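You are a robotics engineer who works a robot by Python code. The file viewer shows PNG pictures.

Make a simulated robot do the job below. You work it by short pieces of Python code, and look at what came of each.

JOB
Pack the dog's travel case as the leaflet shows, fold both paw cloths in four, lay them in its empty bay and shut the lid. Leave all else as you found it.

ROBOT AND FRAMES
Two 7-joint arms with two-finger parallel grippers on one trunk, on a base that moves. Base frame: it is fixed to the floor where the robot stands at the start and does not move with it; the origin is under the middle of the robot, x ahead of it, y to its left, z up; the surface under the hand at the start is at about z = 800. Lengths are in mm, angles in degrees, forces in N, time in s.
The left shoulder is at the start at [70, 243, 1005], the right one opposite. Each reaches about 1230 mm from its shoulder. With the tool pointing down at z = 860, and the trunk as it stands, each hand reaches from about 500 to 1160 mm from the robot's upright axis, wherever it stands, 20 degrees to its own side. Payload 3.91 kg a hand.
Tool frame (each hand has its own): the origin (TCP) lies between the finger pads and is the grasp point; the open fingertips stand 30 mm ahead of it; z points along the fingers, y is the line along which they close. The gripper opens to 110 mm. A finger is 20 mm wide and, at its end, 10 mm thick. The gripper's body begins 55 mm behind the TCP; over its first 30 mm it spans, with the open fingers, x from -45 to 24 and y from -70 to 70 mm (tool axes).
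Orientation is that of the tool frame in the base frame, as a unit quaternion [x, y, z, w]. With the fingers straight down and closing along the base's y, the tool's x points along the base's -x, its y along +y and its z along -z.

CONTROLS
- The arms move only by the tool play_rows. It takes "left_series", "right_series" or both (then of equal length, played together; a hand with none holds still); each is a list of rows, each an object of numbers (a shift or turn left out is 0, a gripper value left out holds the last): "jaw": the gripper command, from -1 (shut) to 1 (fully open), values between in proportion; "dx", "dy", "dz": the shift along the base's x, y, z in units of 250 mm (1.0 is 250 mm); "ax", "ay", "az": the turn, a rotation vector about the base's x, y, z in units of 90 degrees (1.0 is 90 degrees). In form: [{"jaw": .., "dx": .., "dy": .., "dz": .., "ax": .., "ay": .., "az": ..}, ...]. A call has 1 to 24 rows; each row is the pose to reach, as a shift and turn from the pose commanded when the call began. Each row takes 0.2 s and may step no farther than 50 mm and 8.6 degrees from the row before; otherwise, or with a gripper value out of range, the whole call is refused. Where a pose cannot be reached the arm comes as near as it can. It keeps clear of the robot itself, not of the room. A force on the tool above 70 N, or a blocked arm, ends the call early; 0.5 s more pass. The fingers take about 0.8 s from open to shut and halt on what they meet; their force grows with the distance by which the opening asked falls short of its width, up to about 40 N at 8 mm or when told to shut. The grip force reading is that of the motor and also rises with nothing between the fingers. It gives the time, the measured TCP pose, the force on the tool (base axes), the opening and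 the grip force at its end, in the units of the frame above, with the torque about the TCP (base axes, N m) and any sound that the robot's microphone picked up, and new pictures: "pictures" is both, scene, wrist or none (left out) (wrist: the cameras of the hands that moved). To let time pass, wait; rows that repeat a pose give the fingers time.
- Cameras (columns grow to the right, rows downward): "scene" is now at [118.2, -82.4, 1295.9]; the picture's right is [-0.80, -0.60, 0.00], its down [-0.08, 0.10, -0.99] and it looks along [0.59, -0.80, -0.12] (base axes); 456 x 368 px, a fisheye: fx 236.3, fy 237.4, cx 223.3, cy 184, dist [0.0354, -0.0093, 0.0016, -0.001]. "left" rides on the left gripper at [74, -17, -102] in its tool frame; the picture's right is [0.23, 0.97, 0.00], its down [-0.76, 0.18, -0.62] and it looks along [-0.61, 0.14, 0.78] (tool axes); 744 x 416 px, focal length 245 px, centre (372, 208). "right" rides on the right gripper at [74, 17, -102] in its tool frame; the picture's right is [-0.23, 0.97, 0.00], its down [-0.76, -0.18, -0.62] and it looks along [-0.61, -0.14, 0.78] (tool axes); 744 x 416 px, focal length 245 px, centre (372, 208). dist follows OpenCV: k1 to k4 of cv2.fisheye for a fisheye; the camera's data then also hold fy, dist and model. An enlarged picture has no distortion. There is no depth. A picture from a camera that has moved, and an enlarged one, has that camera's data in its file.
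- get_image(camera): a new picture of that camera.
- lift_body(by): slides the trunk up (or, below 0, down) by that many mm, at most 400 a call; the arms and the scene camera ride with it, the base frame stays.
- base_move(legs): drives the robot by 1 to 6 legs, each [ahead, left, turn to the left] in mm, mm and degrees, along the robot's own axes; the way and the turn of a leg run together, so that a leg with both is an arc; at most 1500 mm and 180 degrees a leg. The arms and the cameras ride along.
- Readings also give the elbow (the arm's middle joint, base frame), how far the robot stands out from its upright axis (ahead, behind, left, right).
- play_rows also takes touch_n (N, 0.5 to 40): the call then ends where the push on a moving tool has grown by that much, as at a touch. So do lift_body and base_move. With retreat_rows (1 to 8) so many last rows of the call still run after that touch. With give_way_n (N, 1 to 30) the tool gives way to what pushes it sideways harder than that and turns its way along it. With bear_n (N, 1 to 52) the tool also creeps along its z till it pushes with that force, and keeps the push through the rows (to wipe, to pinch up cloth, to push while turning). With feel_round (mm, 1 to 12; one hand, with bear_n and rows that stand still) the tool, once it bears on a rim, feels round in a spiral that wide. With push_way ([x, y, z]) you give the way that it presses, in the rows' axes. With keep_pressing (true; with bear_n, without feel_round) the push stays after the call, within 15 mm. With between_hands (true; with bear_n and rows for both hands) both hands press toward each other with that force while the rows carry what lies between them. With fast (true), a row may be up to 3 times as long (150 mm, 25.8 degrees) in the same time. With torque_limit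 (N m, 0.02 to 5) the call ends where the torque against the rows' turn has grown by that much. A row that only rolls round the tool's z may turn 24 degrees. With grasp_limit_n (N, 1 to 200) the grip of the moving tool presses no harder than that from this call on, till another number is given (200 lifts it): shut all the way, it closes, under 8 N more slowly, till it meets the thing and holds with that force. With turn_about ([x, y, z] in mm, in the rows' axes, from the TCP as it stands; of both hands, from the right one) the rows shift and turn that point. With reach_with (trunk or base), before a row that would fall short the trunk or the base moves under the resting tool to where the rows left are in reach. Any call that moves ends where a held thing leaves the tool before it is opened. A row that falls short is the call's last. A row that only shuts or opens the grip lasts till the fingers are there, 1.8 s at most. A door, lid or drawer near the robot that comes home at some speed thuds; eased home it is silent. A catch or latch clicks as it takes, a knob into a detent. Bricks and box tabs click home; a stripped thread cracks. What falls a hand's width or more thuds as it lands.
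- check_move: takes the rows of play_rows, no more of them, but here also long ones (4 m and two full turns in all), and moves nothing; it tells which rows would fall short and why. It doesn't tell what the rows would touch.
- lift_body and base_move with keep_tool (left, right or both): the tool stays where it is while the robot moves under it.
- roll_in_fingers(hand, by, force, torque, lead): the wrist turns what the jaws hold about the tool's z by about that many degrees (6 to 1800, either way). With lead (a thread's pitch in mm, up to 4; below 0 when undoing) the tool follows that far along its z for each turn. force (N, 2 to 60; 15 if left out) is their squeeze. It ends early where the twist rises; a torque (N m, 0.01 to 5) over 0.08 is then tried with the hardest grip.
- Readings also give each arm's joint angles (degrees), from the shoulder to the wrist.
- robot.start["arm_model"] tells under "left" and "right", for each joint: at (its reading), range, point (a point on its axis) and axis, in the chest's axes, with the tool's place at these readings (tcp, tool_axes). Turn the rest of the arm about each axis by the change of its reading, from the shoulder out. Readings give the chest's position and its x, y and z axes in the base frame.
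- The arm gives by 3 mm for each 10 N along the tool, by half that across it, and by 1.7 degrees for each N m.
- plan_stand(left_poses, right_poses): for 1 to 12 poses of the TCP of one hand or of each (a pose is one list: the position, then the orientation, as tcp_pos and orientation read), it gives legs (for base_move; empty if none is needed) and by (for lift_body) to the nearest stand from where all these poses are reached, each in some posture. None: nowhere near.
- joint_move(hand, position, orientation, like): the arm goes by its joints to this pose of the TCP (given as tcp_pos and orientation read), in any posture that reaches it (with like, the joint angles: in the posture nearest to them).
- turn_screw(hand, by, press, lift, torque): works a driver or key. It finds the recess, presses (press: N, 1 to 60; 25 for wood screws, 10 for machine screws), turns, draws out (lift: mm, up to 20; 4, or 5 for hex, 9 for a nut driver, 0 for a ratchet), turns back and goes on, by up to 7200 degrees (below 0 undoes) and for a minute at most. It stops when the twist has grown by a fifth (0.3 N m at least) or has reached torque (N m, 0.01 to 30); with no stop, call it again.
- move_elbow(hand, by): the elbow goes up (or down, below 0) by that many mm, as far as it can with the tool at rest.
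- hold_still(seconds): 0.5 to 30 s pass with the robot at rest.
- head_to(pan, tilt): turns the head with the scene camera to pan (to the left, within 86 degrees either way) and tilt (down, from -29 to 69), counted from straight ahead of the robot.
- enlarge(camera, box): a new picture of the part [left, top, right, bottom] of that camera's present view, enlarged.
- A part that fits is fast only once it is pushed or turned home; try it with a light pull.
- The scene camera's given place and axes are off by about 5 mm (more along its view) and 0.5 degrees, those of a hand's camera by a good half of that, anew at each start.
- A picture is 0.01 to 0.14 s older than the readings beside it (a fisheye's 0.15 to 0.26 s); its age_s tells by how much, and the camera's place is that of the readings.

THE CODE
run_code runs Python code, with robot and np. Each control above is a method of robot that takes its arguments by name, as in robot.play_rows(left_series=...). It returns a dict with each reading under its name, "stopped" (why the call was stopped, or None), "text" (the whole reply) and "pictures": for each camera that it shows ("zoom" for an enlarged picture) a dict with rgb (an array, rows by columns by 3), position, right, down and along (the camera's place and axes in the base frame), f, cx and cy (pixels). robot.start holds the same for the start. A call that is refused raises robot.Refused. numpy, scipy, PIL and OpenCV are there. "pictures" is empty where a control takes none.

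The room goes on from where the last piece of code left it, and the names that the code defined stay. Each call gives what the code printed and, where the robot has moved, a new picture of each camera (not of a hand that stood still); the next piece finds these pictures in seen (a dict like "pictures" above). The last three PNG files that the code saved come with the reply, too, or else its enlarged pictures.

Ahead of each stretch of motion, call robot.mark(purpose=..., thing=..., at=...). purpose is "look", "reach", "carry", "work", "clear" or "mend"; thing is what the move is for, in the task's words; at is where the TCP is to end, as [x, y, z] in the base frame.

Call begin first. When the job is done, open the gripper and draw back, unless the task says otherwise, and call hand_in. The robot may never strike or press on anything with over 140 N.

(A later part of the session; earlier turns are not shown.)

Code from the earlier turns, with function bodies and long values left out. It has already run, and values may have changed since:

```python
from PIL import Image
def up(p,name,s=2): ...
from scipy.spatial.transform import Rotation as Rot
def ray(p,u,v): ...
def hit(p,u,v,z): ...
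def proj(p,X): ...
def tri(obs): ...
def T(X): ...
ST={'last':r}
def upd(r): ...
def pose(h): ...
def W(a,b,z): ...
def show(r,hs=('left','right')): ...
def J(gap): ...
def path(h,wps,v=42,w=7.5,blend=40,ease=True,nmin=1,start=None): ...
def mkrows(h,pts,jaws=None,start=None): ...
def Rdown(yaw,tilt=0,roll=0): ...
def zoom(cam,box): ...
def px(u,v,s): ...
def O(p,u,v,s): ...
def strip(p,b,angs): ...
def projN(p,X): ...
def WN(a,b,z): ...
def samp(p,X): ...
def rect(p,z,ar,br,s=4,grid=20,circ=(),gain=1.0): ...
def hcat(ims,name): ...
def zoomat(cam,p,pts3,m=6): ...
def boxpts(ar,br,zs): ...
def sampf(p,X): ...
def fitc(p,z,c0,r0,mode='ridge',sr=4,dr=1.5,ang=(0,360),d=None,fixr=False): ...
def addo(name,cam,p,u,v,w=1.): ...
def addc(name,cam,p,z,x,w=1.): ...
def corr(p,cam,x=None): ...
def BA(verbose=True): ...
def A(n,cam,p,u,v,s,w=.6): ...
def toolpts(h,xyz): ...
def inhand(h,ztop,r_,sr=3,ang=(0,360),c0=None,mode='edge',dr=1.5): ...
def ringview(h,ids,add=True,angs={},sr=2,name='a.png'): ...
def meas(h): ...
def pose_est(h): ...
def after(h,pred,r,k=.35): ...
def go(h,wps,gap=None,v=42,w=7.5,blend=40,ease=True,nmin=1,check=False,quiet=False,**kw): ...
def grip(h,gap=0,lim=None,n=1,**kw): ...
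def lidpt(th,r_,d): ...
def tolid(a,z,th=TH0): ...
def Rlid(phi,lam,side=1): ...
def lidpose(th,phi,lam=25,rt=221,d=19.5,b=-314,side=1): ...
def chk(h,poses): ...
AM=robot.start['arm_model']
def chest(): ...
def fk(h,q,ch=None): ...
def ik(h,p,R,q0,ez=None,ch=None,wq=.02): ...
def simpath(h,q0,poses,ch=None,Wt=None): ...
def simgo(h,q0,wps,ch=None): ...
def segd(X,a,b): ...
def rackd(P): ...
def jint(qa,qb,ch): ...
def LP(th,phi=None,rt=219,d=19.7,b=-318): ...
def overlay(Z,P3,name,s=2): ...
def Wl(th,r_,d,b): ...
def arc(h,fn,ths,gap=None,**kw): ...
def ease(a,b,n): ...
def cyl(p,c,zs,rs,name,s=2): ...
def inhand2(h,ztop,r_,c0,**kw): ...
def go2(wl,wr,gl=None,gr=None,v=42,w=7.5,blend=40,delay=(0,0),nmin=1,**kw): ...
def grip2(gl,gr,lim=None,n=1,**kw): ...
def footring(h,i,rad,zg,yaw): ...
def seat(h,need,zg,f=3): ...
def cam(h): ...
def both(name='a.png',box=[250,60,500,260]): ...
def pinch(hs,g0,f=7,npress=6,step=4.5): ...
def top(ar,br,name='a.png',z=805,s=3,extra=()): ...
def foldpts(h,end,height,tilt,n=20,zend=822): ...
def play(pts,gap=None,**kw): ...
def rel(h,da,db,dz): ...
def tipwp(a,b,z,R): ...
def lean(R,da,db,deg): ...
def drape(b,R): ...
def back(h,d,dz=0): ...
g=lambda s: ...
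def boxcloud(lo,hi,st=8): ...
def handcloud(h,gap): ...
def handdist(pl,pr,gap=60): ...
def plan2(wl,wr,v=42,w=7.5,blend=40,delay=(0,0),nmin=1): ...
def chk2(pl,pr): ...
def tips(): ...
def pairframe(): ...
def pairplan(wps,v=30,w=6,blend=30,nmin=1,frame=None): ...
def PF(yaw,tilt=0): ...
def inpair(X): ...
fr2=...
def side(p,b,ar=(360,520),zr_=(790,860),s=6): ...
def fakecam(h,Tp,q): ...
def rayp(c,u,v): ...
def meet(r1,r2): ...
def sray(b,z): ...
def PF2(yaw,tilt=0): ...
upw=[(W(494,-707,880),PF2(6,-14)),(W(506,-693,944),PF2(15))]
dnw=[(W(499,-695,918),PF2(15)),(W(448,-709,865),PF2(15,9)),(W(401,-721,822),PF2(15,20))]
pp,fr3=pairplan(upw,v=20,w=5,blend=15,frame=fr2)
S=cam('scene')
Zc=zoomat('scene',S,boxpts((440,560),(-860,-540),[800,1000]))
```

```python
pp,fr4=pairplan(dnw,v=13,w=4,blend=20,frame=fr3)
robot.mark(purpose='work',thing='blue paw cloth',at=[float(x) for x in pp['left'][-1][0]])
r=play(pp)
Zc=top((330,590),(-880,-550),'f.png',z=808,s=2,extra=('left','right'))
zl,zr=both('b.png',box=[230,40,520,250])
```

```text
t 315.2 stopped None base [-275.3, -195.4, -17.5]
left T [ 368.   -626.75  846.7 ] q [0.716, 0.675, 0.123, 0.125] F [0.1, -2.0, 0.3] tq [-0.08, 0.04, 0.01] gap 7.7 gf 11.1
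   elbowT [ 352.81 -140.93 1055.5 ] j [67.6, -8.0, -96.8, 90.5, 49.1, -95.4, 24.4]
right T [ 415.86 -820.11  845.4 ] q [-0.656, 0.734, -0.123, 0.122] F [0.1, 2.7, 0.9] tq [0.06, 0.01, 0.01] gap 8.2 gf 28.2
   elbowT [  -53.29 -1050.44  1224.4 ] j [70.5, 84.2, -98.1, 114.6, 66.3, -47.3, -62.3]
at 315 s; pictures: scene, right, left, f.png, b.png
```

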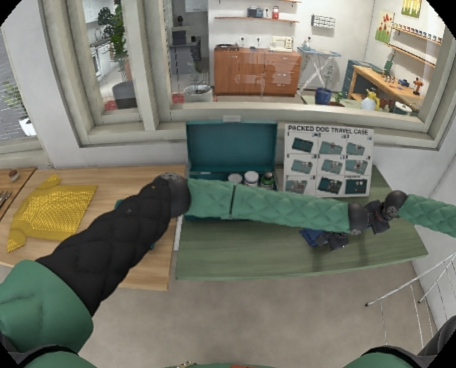

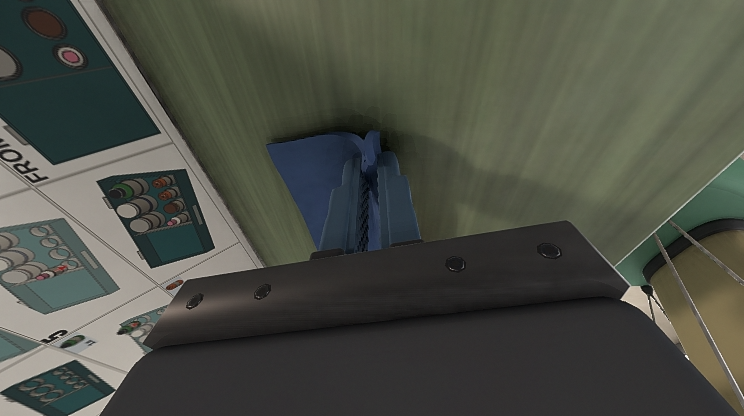

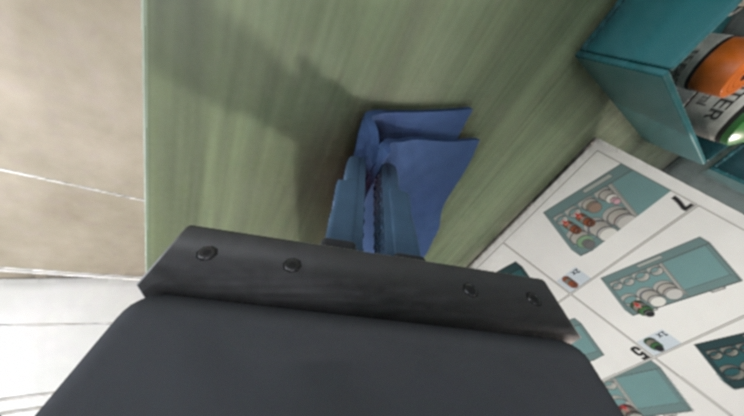

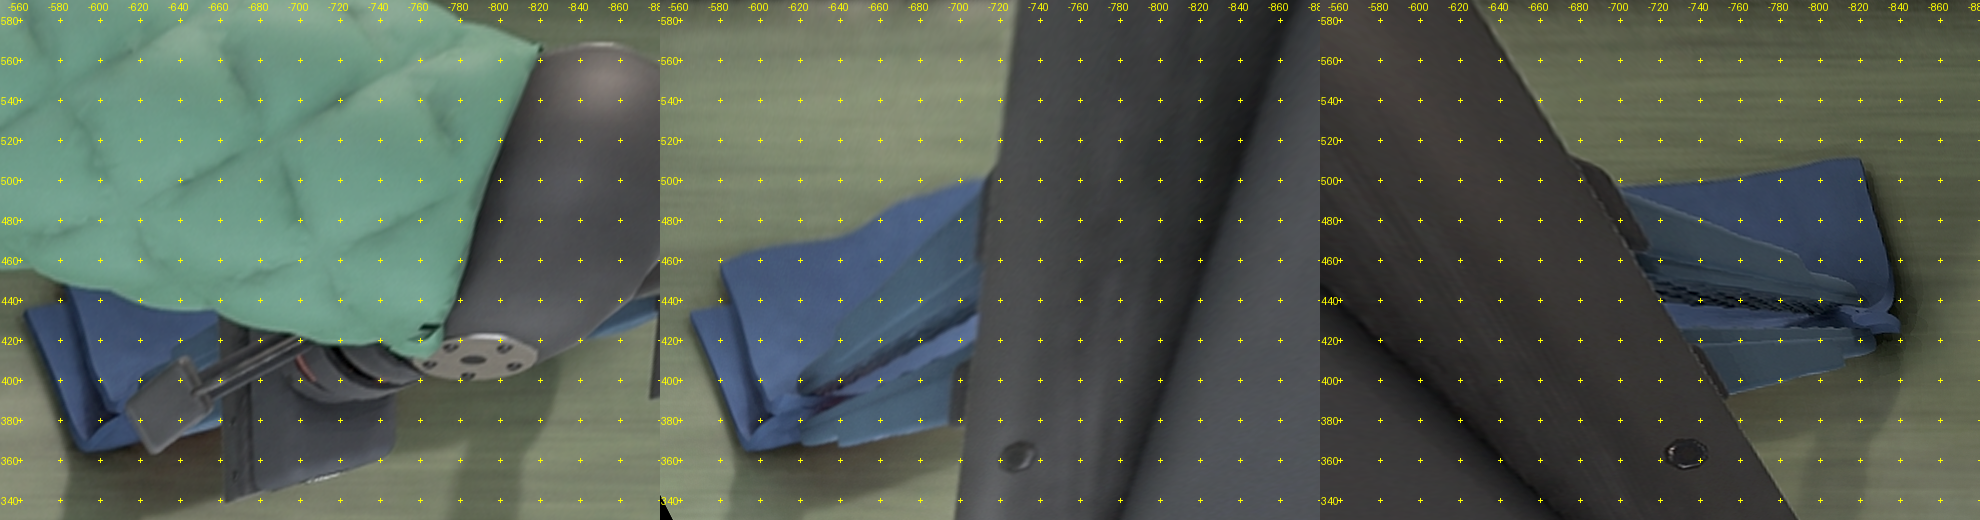

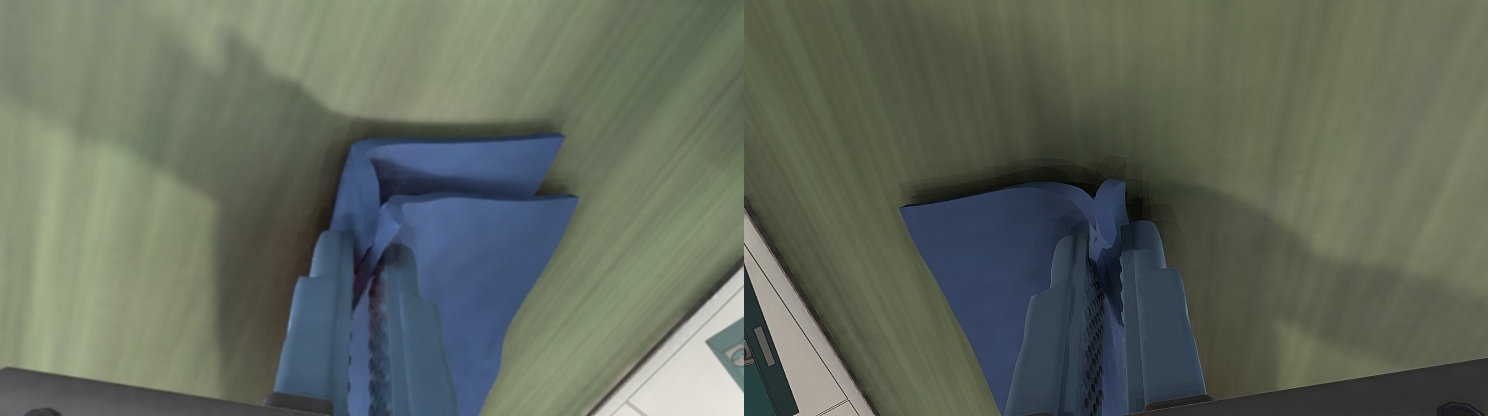

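```python
ppA,frA=pairplan([(W(388,-724,842),PF2(15,20)),(W(378,-727,885),PF2(15,5))],v=14,w=4,blend=12,frame=fr4)
robot.mark(purpose='clear',thing='blue paw cloth',at=[float(x) for x in ppA['left'][-1][0]])
pts={h:[pose_est(h)+(0,)]*2+ppA[h] for h in ppA}
r=play(pts,gap=24)
Zc=top((320,560),(-880,-550),'f.png',z=808,s=2,extra=('left','right'))
zl,zr=both('b.png',box=[230,20,560,250])
```

```text
t 317.7 stopped None base [-275.3, -195.4, -17.5]
left T [ 351.83 -631.32  911.1 ] q [0.728, 0.684, 0.034, 0.032] F [-0.7, -0.2, 0.0] tq [0.02, -0.02, -0.02] gap 23.8 gf 0.1
   elbowT [ 354.91 -132.3  1052.7 ] j [67.0, -6.9, -87.6, 92.0, 61.9, -97.6, 20.8]
right T [ 399.   -824.16  910.6 ] q [-0.666, 0.744, -0.031, 0.03] F [0.7, 1.0, -0.5] tq [0.01, 0.01, -0.01] gap 24.3 gf 0.1
   elbowT [  -47.44 -1048.39  1234.2 ] j [74.9, 84.1, -93.4, 115.5, 78.0, -69.3, -67.8]
at 318 s; pictures: scene, right, left, f.png, b.png
```

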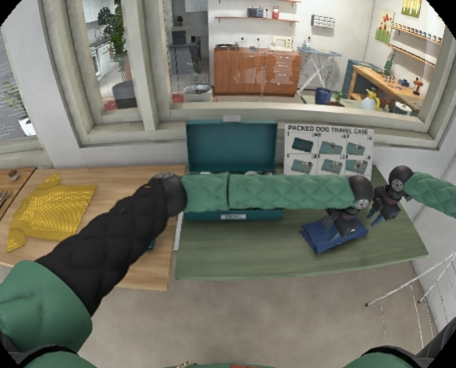

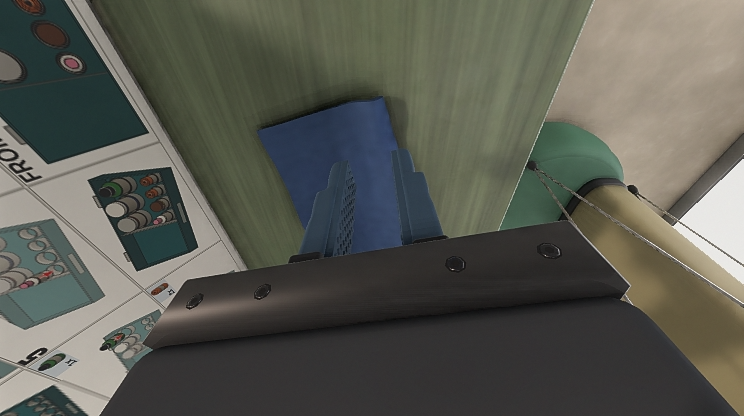

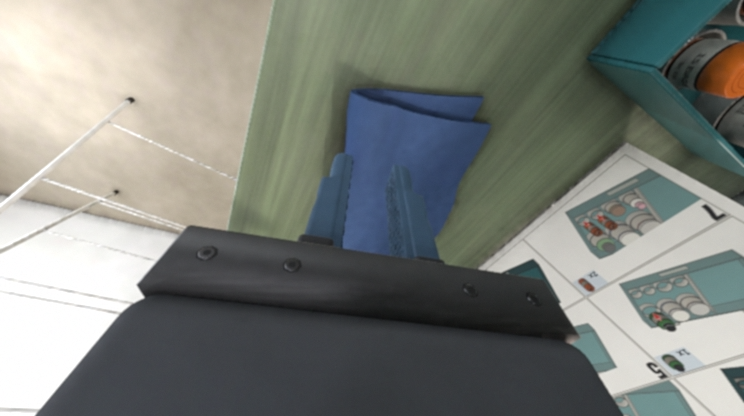

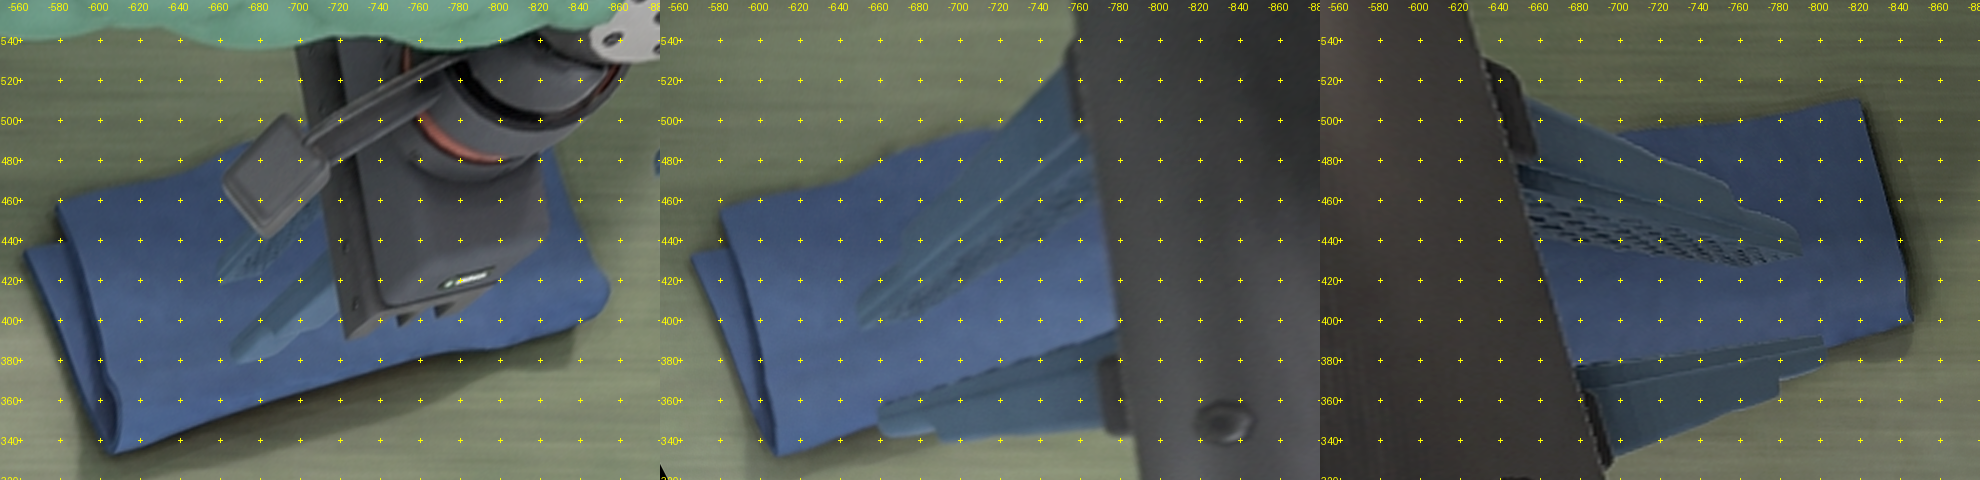

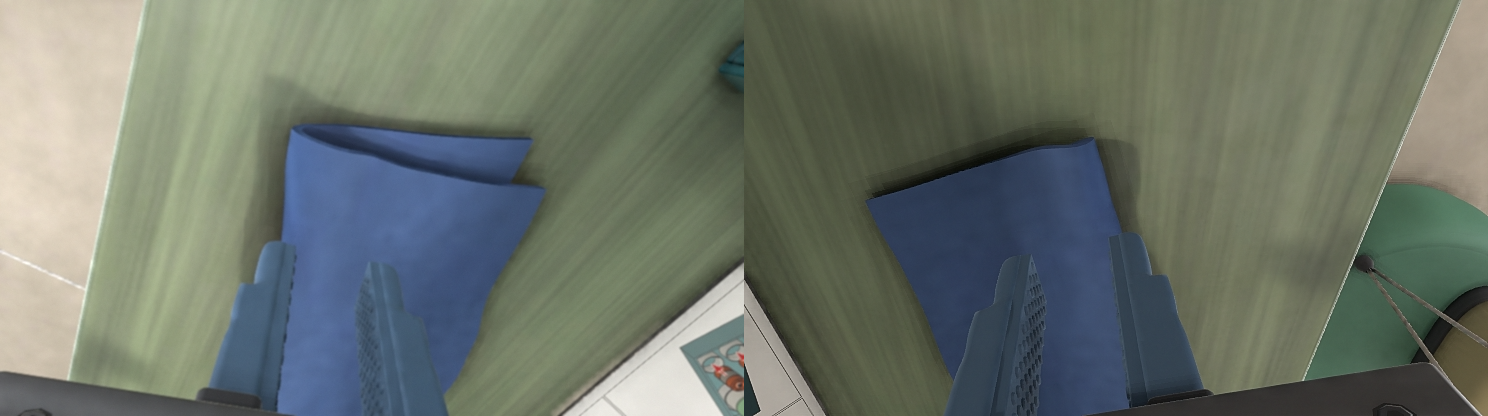

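```python
yw=16;u=np.array([np.cos(np.radians(yw)),np.sin(np.radians(yw))])
pn=np.array([389.5,-728.5]);pf=pn+76*u
RLf=Rdown(yw-180,13);RRn=Rdown(yw,13)
def mid(R0,R1,f): return Rot.from_rotvec(f*(R1*R0.inv()).as_rotvec())*R0
cL,cR=pose_est('left')[1],pose_est('right')[1]
wl=[tipwp(440,-660,880,mid(cL,RLf,.55)),tipwp(pf[0]+4,pf[1]+1,858,RLf),tipwp(pf[0],pf[1],826,RLf)]
wr=[tipwp(378,-775,880,mid(cR,RRn,.55)),tipwp(pn[0]-4,pn[1]-1,858,RRn),tipwp(pn[0],pn[1],826,RRn)]
pl,pr=plan2(wl,wr,v=30,w=7.5,blend=20)
chk2(pl,pr);print(handdist(pl,pr,66))
for h,p_ in(('left',pl),('right',pr)):
    o=simpath(h,ST['last'][h+'_joint angles'],[x[:2] for x in p_])
    for (q,P,e),x in list(zip(o,p_))[::3]+[(o[-1],p_[-1])]: print(h,T(x[0]).round(),q.round(),'elbow',T(P[3]).round(),round(e,1))
print(AM['left']['range'],AM['right']['range'])
```

```text
15 every row is in reach
[70, 62, 57, 53, 52, 54, 59, 56, 49, 43, 39, 38, 38, 34, 31]
left [ 358. -633.  911.] [ 68.  -7. -87.  91.  64. -97.  16.] elbow [ 361. -137. 1063.] 0.0
left [ 398. -645.  911.] [ 70.  -7. -86.  85.  68. -91. -10.] elbow [ 367. -137. 1078.] 0.0
left [ 437. -657.  910.] [ 71.  -8. -86.  78.  74. -88. -37.] elbow [ 369. -147. 1089.] 0.0
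left [ 457. -680.  899.] [ 71. -12. -86.  69.  79. -87. -64.] elbow [ 362. -178. 1093.] 0.0
left [ 471. -704.  880.] [ 71. -16. -86.  59.  82. -88. -90.] elbow [ 348. -220. 1094.] 0.0
left [ 469. -706.  855.] [ 69. -17. -87.  57.  82. -87. -90.] elbow [ 342. -224. 1082.] 0.0
right [ 397. -821.  910.] [ 75.  84. -93. 115.  79. -70. -65.] elbow [  -46. -1051.  1233.] 0.0
right [ 386. -800.  910.] [ 75.  85. -93. 118.  79. -68. -42.] elbow [  -52. -1052.  1233.] 0.0
right [ 375. -779.  909.] [ 74.  85. -93. 121.  77. -66. -19.] elbow [  -57. -1053.  1234.] 0.0
right [ 376. -755.  899.] [ 73.  84. -93. 123.  73. -64.   6.] elbow [  -46. -1051.  1228.] 0.0
right [ 380. -732.  879.] [ 71.  82. -94. 123.  68. -62.  30.] elbow [  -29. -1047.  1219.] 0.0
right [ 383. -730.  855.] [ 70.  81. -95. 122.  66. -60.  31.] elbow [  -19. -1044.  1212.] 0.0
[[-66.0, 170.0], [-23.0, 147.0], [-147.0, 147.0], [2.0, 144.0], [-164.0, 164.0], [-115.0, 115.0], [-172.0, 172.0]] [[-66.0, 170.0], [-23.0, 147.0], [-147.0, 147.0], [2.0, 144.0], [-164.0, 164.0], [-115.0, 115.0], [-172.0, 172.0]]
at 318 s; pictures: scene
```

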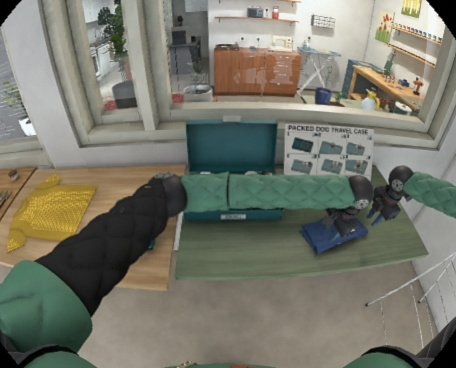

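```python
robot.mark(purpose='reach',thing='blue paw cloth',at=[float(x) for x in wl[-1][0]])
r=go2(wl,wr,gl=66,gr=66,v=30,w=7.5,blend=20)
Zc=top((320,560),(-880,-550),'f.png',z=810,s=2,extra=('left','right'))
```

```text
t 321.8 stopped None base [-275.3, -195.4, -17.5]
left T [ 469.1  -706.64  855.7 ] q [0.993, -0.011, -0.114, -0.002] F [-0.1, 0.1, -0.5] tq [0.04, 0.02, -0.01] gap 66.0 gf 0.1
   elbowT [ 340.75 -215.09 1074.5 ] j [68.5, -16.1, -87.4, 58.5, 80.5, -85.8, -89.8]
right T [ 384.05 -728.53  856.4 ] q [0.012, 0.994, -0.003, 0.111] F [-0.4, -0.1, 0.9] tq [0.05, 0.0, -0.01] gap 65.3 gf 0.0
   elbowT [  -17.75 -1039.13  1209.  ] j [69.8, 80.2, -96.5, 122.3, 64.1, -58.9, 32.8]
at 322 s; pictures: scene, right, left, f.png
```

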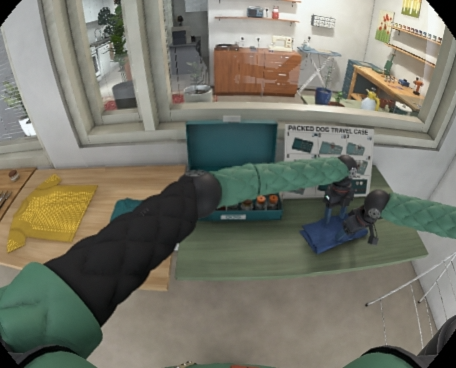

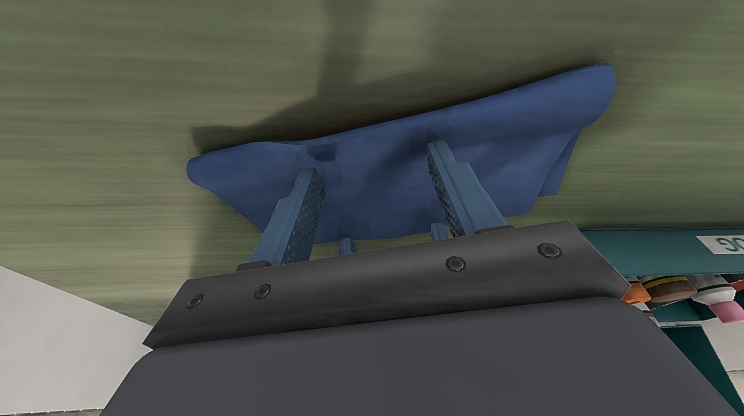

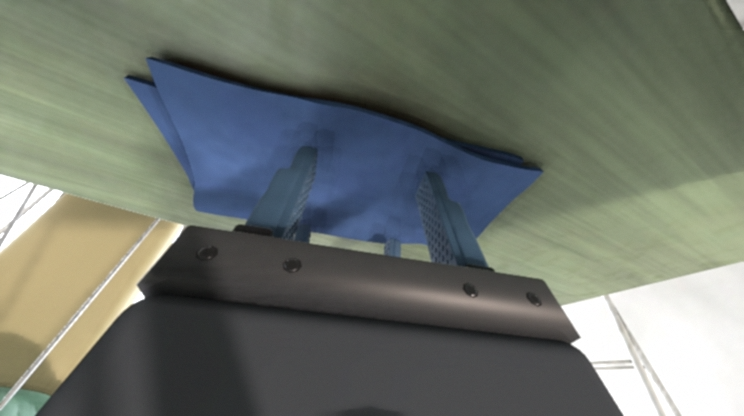

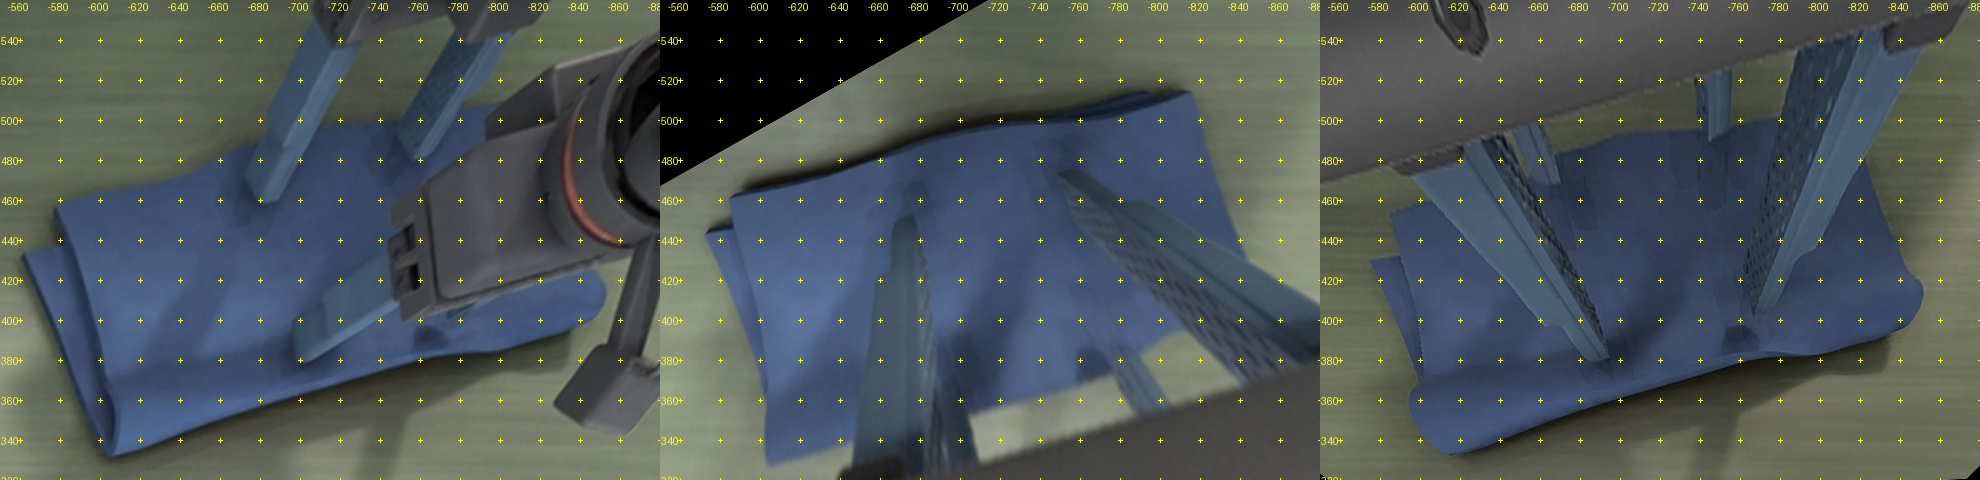

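```python
robot.mark(purpose='reach',thing='blue paw cloth',at=[float(x) for x in tipwp(pf[0],pf[1],808,RLf)[0]])
r=go2([tipwp(pf[0]+1.5,pf[1]+.5,814,RLf)],[tipwp(pn[0]-.5,pn[1],814,RRn)],gl=66,gr=66,v=12)
r=pinch(('left','right'),66,f=7,npress=3,step=6)
zl,zr=both('b.png',box=[200,40,560,250])
```

```text
t 323.6 stopped None base [-275.3, -195.4, -17.5]
left T [ 471.43 -703.71  843.5 ] q [0.993, -0.011, -0.113, -0.002] F [-0.1, 0.0, -0.2] tq [-0.02, 0.01, 0.01] gap 66.0 gf 0.0
   elbowT [ 337.76 -215.93 1067.5 ] j [67.8, -16.2, -87.7, 57.7, 80.0, -85.3, -90.5]
right T [ 381.45 -730.61  844.6 ] q [0.012, 0.994, -0.002, 0.111] F [-0.1, -0.6, 0.4] tq [-0.03, 0.0, 0.01] gap 65.3 gf 0.0
   elbowT [  -18.34 -1040.58  1209.3 ] j [68.9, 79.9, -96.8, 121.7, 63.3, -57.9, 33.0]
t 333.6 stopped None base [-275.3, -195.4, -17.5]
left T [ 469.63 -705.32  838.3 ] q [0.994, -0.012, -0.112, -0.003] F [0.2, 0.0, 7.3] tq [0.01, -0.02, 0.02] gap 8.6 gf 23.8
   elbowT [ 332.91 -222.81 1065.  ] j [67.4, -16.7, -87.9, 56.8, 79.7, -85.2, -90.9]
right T [ 384.23 -731.1   837.4 ] q [0.013, 0.993, 0.0, 0.116] F [2.9, -0.9, 7.2] tq [0.05, -0.14, -0.03] gap 7.3 gf 10.4
   elbowT [  -14.16 -1036.53  1208.9 ] j [68.1, 79.6, -96.7, 121.1, 62.7, -56.7, 33.1]
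at 334 s; pictures: scene, right, left, b.png
```

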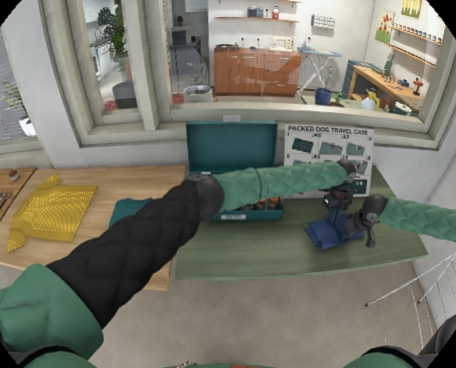

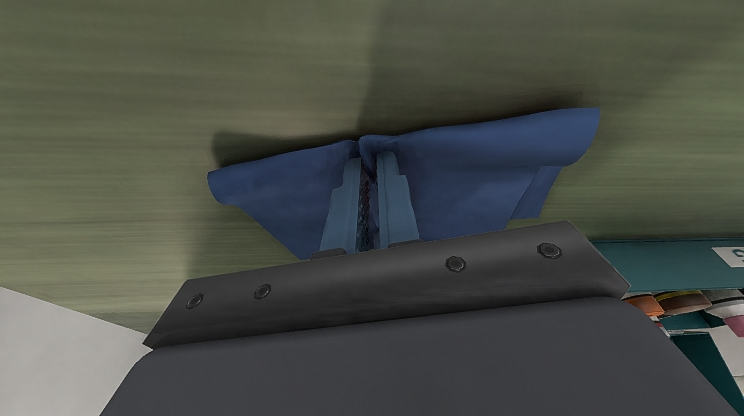

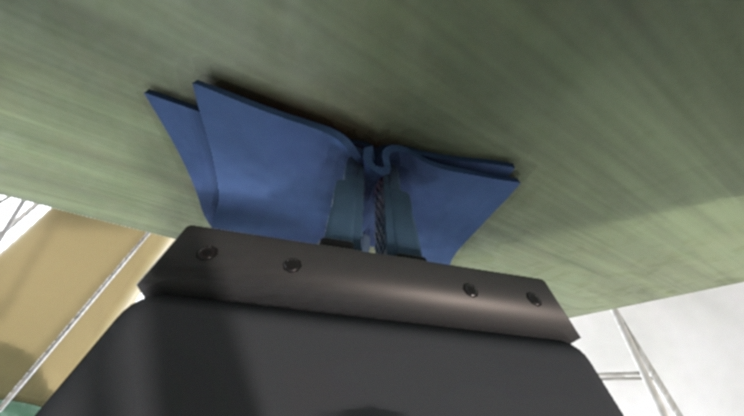

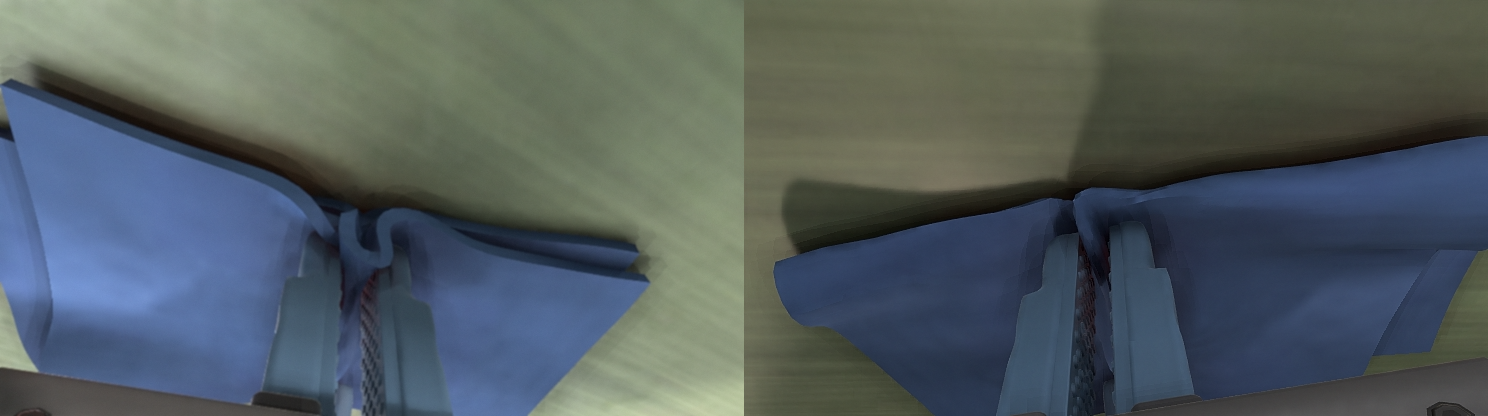

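```python
Zc=top((320,560),(-880,-550),'f.png',z=806,s=2,extra=('left','right'))
z1=zoom('left',[320,115,440,195]);z2=zoom('right',[310,110,430,190]);hcat([Image.fromarray(z1['rgb']),Image.fromarray(z2['rgb'])],'b.png')
```

```text
at 334 s; pictures: f.png, b.png
```

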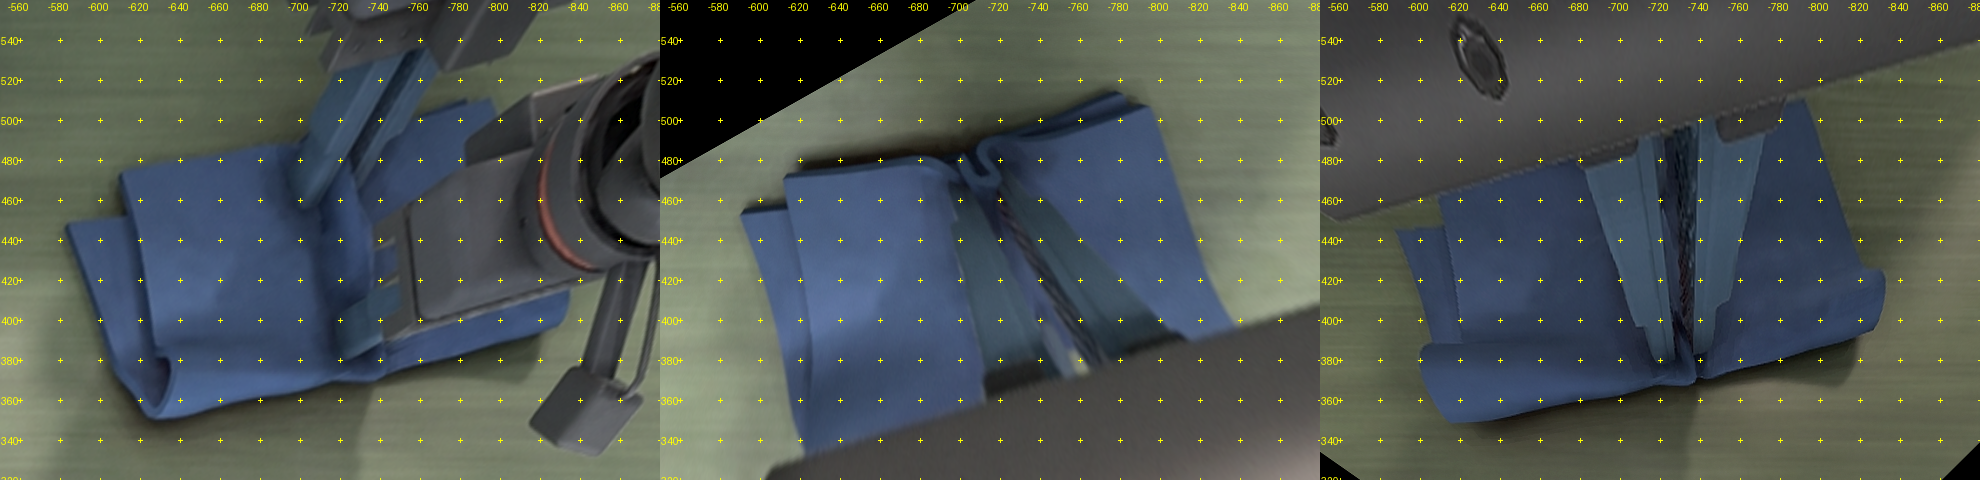

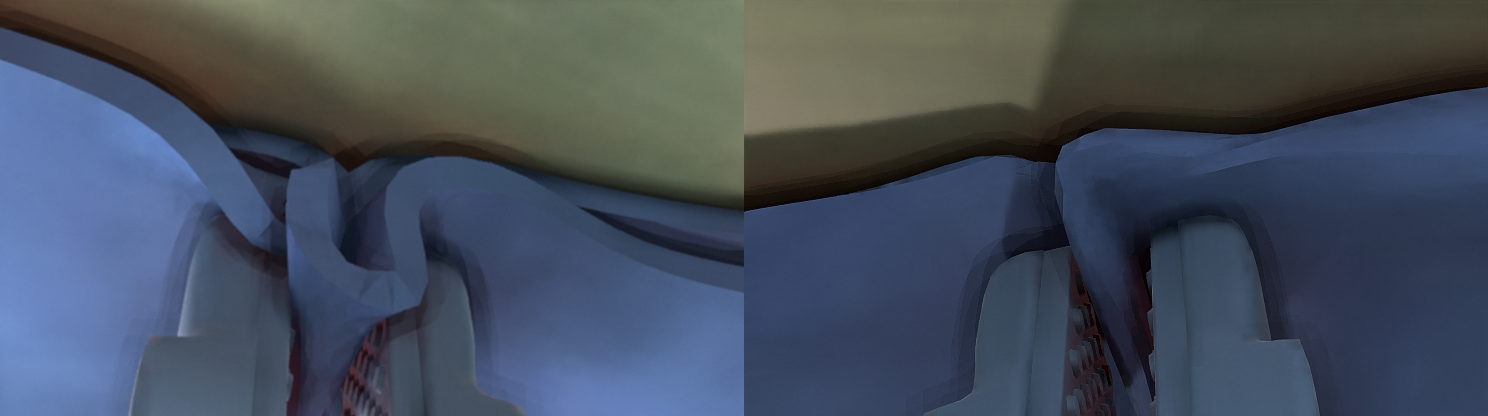

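```python
c0,F0=pairframe();print(T(c0),F0.as_euler('xyz',degrees=True))
pp,fr=pairplan([(c0+[0,0,60],F0),(W(432,-690,962),PF(-74))],v=22,w=4,blend=25)
chk2(pp['left'],pp['right'])
robot.mark(purpose='work',thing='blue paw cloth',at=[float(x) for x in pp['left'][-1][0]])
r=play(pp)
S=cam('scene');Zc=zoomat('scene',S,boxpts((350,510),(-780,-600),[820,1000]));Image.fromarray(Zc['rgb']).save('d.png')
zl,zr=both('b.png',box=[270,40,480,200])
```

```text
[ 426.91 -718.22  808.61] [  0.     0.   -73.05]
9 every row is in reach
t 335.9 stopped None base [-275.3, -195.4, -17.5]
left T [ 475.2  -680.08  990.2 ] q [0.993, -0.02, -0.112, -0.003] F [-2.4, 0.3, 0.1] tq [-0.04, 0.03, 0.02] gap 8.8 gf 23.2
   elbowT [ 369.14 -182.76 1125.1 ] j [75.0, -12.3, -81.1, 67.8, 84.3, -94.2, -85.7]
right T [ 391.18 -702.59  989.4 ] q [0.02, 0.994, -0.003, 0.111] F [1.6, -0.6, 1.0] tq [0.04, -0.06, 0.0] gap 7.2 gf 9.4
   elbowT [  -22.58 -1042.44  1230.2 ] j [75.6, 81.5, -86.8, 128.4, 73.6, -71.9, 33.7]
at 337 s; pictures: scene, right, left, d.png, b.png
```

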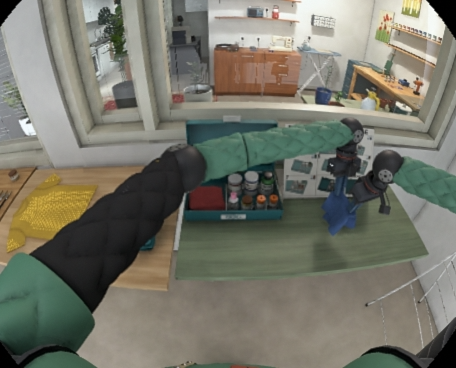

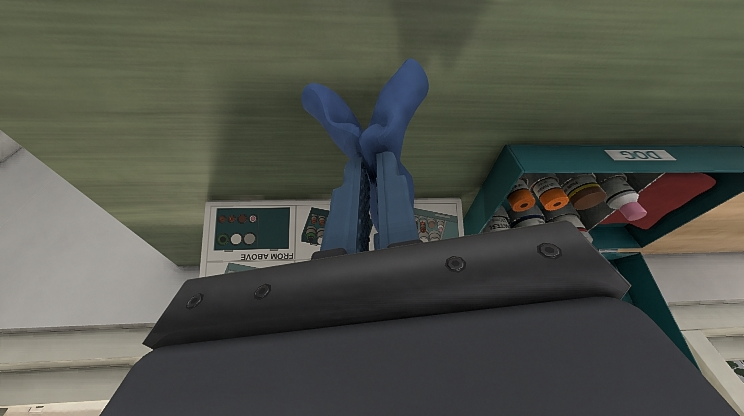

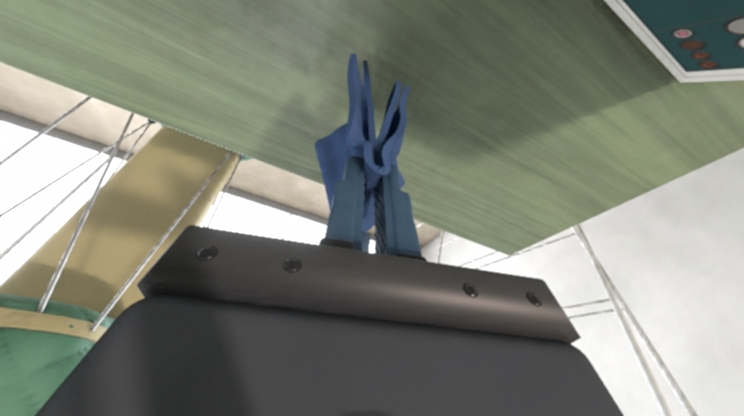

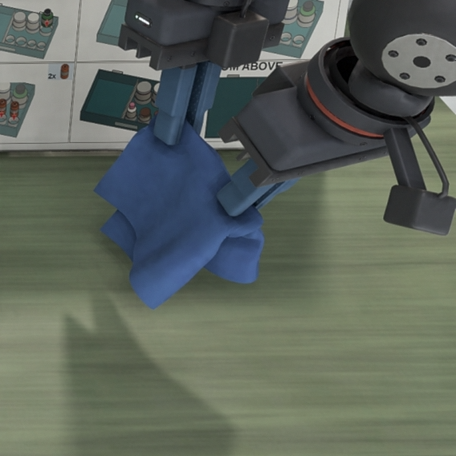

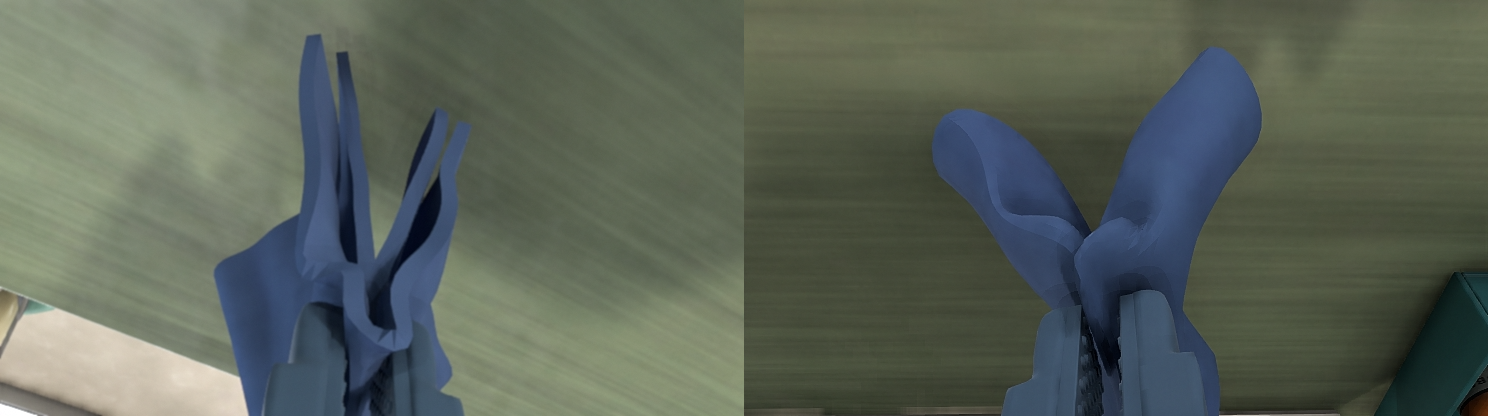

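```python
Zs=corr(Zc,'scene');c,F=pairframe()
def loc(X): return T(F.inv().apply(X-c)).round(0)
for nm,obs in dict(A=[(Zs,94,189),(zl,313,35)],B=[(Zs,101,229),(zl,342,52)],C=[(Zs,153,308),(zr,471,48)],D=[(Zs,255,283),(zr,216,112)]).items():
    X,e=tri(obs);print(nm,T(X).round(),e,'local',loc(X))
for uv in((440,110),(465,124)):
    print([loc(hit(zl,*uv,z)) for z in(875,865,855)])
Zc=top((480,730),(-330,-110),'f.png',z=824,s=3)
```

```text
A [ 493. -648.  869.] [2.1, 2.1] local [-25.  69. -92.]
B [ 478. -661.  829.] [1.9, 1.9] local [ -16.   52. -132.]
C [ 375. -663.  851.] [0.7, 0.7] local [ -42.  -48. -111.]
D [ 383. -741.  876.] [0.9, 0.9] local [ 35. -61. -86.]
[array([ 18.,  59., -86.]), array([ 19.,  55., -96.]), array([  21.,   50., -106.])]
[array([ 26.,  57., -86.]), array([ 28.,  52., -96.]), array([  30.,   48., -106.])]
at 337 s; pictures: f.png
```

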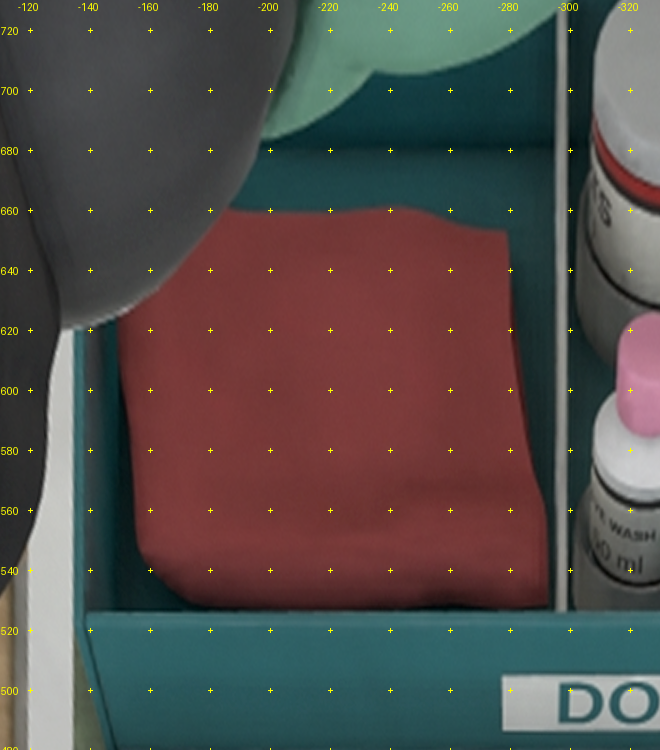

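```python
BC=-224
wc=[(W(436,-560,1000),PF(-68)),(W(440,-300,1005),PF(-15)),(W(500,BC,1005),PF(0)),(W(600,BC,995),PF(0,20)),(W(655,BC,965),PF(0,35))]
pp,frC=pairplan(wc,v=34,w=6.5,frame=fr)
print(len(pp['left']));chk2(pp['left'][:24],pp['right'][:24])
for h in pp:
    o=simpath(h,ST['last'][h+'_joint angles'],[x[:2] for x in pp[h]])
    for (q,P,e),x in list(zip(o,pp[h]))[::4]+[(o[-1],pp[h][-1])]: print(h,T(x[0]).round(),q.round(),'elbow',T(P[3]).round(),round(e,1))
```

```text
22
22 every row is in reach
left [ 475. -662.  996.] [ 76. -11. -80.  69.  85. -95. -85.] elbow [ 377. -172. 1137.] 0.0
left [ 477. -526. 1029.] [ 75.   4. -77.  87.  87. -97. -74.] elbow [ 394.  -31. 1131.] 0.0
left [ 467. -384. 1032.] [ 72.  20. -74. 103.  86. -95. -49.] elbow [ 366.  121. 1113.] 0.0
left [ 460. -250. 1034.] [ 70.  35. -70. 114.  84. -92. -29.] elbow [ 305.  250. 1111.] 0.0
left [ 542. -180. 1029.] [ 69.  41. -69. 110.  75. -86. -27.] elbow [ 276.  293. 1118.] 0.0
left [ 633. -180.  994.] [ 66.  40. -71. 107.  51. -71. -30.] elbow [ 272.  287. 1095.] 0.0
left [ 639. -180.  989.] [ 66.  40. -72. 106.  48. -69. -30.] elbow [ 271.  287. 1091.] 0.0
right [ 390. -687.  995.] [ 77.  80. -86. 128.  76. -74.  34.] elbow [   -8. -1045.  1231.] 0.0
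right [ 397. -563. 1028.] [ 80.  68. -84. 131.  76. -80.  39.] elbow [   96. -1007.  1219.] 0.0
right [ 411. -452. 1031.] [ 81.  56. -85. 128.  80. -79.  22.] elbow [ 193. -947. 1208.] 0.0
right [ 439. -336. 1033.] [ 82.  42. -85. 121.  84. -80.   2.] elbow [ 286. -856. 1201.] 0.0
right [ 542. -268. 1028.] [ 83.  33. -87. 107.  79. -77. -16.] elbow [ 338. -780. 1202.] 0.0
right [ 633. -268.  993.] [ 81.  32. -90. 103.  52. -65. -14.] elbow [ 339. -771. 1181.] 0.0
right [ 639. -268.  988.] [ 80.  32. -91. 103.  50. -64. -13.] elbow [ 339. -770. 1178.] 0.0
at 337 s; pictures: scene
```

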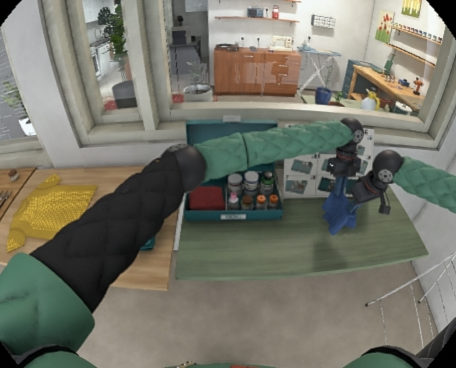

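```python
robot.mark(purpose='carry',thing='blue paw cloth',at=[float(x) for x in pp['left'][-1][0]])
r=play(pp)
S=cam('scene');Zc=zoomat('scene',S,boxpts((500,740),(-320,-120),[810,980]));Image.fromarray(Zc['rgb']).save('d.png')
zl,zr=both('b.png',box=[200,20,540,240])
```

```text
t 341.6 stopped None base [-275.3, -195.4, -17.5]
left T [ 638.46 -177.95  986.2 ] q [0.788, 0.53, 0.089, 0.3] F [0.2, -1.3, -0.5] tq [0.02, 0.08, -0.04] gap 8.3 gf 21.2
   elbowT [ 266.88  291.55 1093.8 ] j [65.3, 40.3, -73.3, 107.2, 46.6, -68.3, -27.7]
right T [ 637.56 -265.89  986.7 ] q [-0.58, 0.749, -0.176, 0.267] F [0.3, 1.9, -0.4] tq [0.03, 0.02, 0.03] gap 7.1 gf 8.2
   elbowT [ 334.37 -770.51 1179.5 ] j [80.2, 32.2, -92.6, 103.9, 47.8, -62.3, -11.3]
at 343 s; pictures: scene, right, left, d.png, b.png
```

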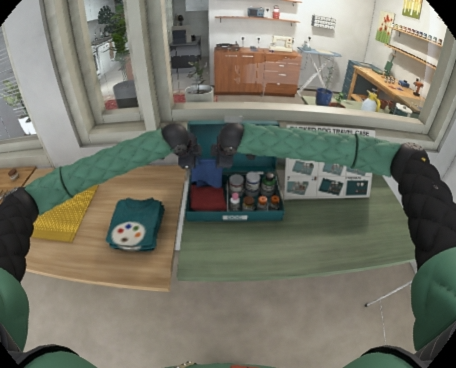

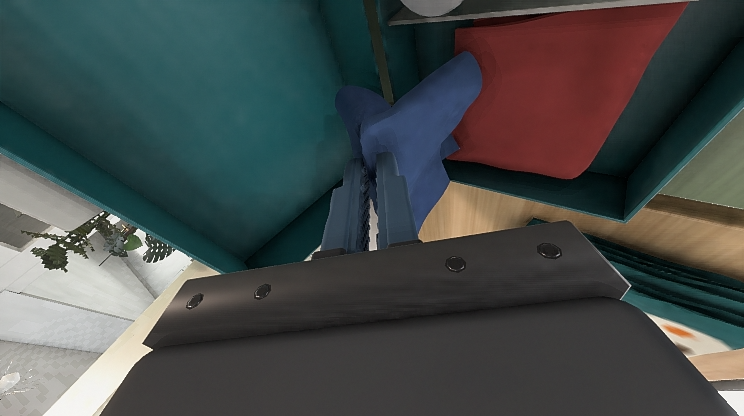

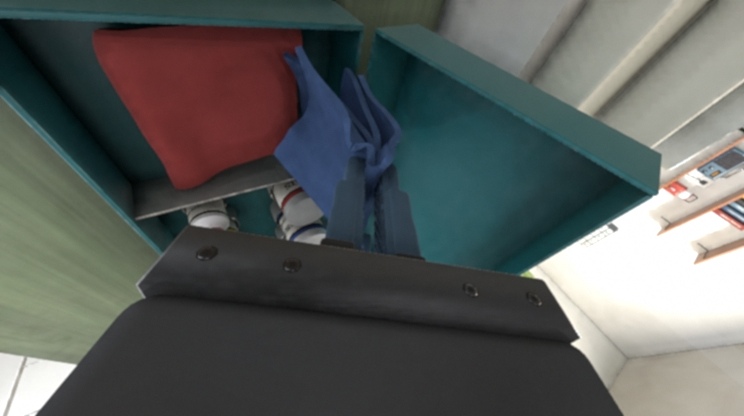

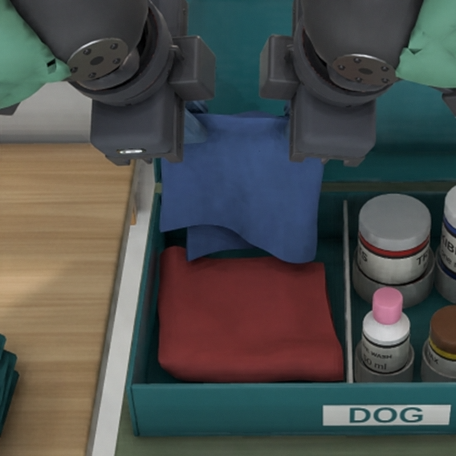

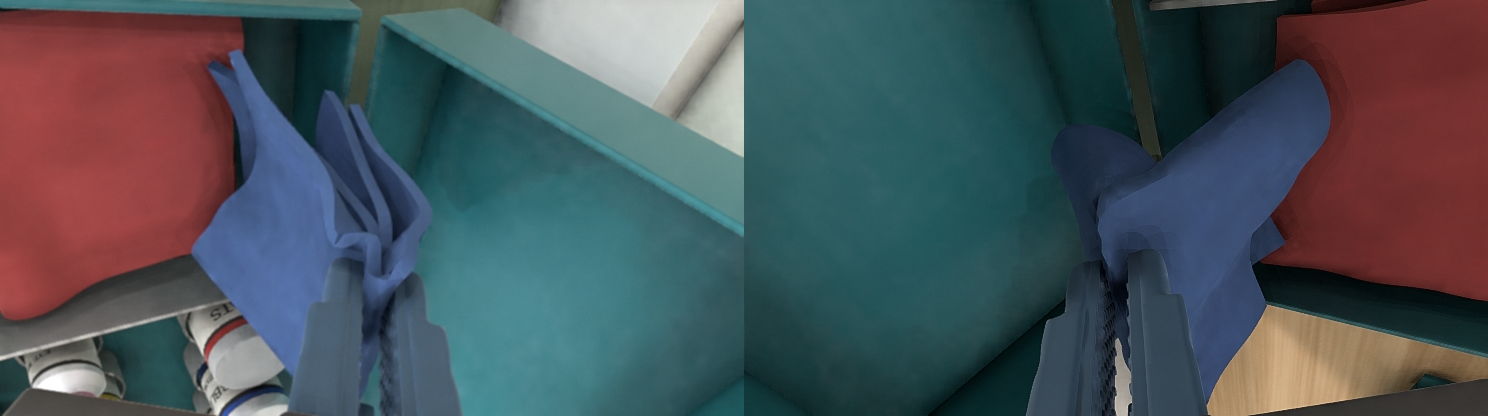

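```python
Zs=corr(Zc,'scene')
for nm,obs in dict(A=[(Zs,160,231),(zl,236,51)],B=[(Zs,187,260),(zl,213,63),(zr,541,243)],C=[(Zs,312,261),(zl,194,250),(zr,560,61)]).items():
    X,e=tri(obs);print(nm,T(X).round(),e)
for nm,p,uv in(('D',zr,(318,128)),('E',zl,(328,92)),('F',zl,(356,105))):
    print(nm,[T(hit(p,*uv,z)).round() for z in(910,895,880,865)])
print('red far-right',tri([(Zs,324,264),(zr,534,17)]),T(tri([(Zs,324,264),(zr,534,17)])[0]))
print('red far-left',T(tri([(Zs,166,246),(zl,240,18)])[0]))
```

```text
A [ 649. -152.  863.] [1.1, 1.1]
B [ 649. -170.  831.] [0.6, 2.5, 1.9]
C [ 638. -269.  835.] [2.8, 5.2, 2.6]
D [array([ 709., -280.,  910.]), array([ 725., -270.,  895.]), array([ 740., -261.,  880.]), array([ 755., -252.,  865.])]
E [array([ 662., -146.,  910.]), array([ 671., -154.,  895.]), array([ 680., -161.,  880.]), array([ 689., -168.,  865.])]
F [array([ 673., -151.,  910.]), array([ 684., -159.,  895.]), array([ 694., -167.,  880.]), array([ 704., -175.,  865.])]
red far-right (array([ 543.82, -464.37,  817.43]), [0.6, 0.6]) [ 658.29 -279.34  817.43]
red far-left [ 662.45 -152.96  833.8 ]
at 343 s; pictures: none, as the robot has not moved
```

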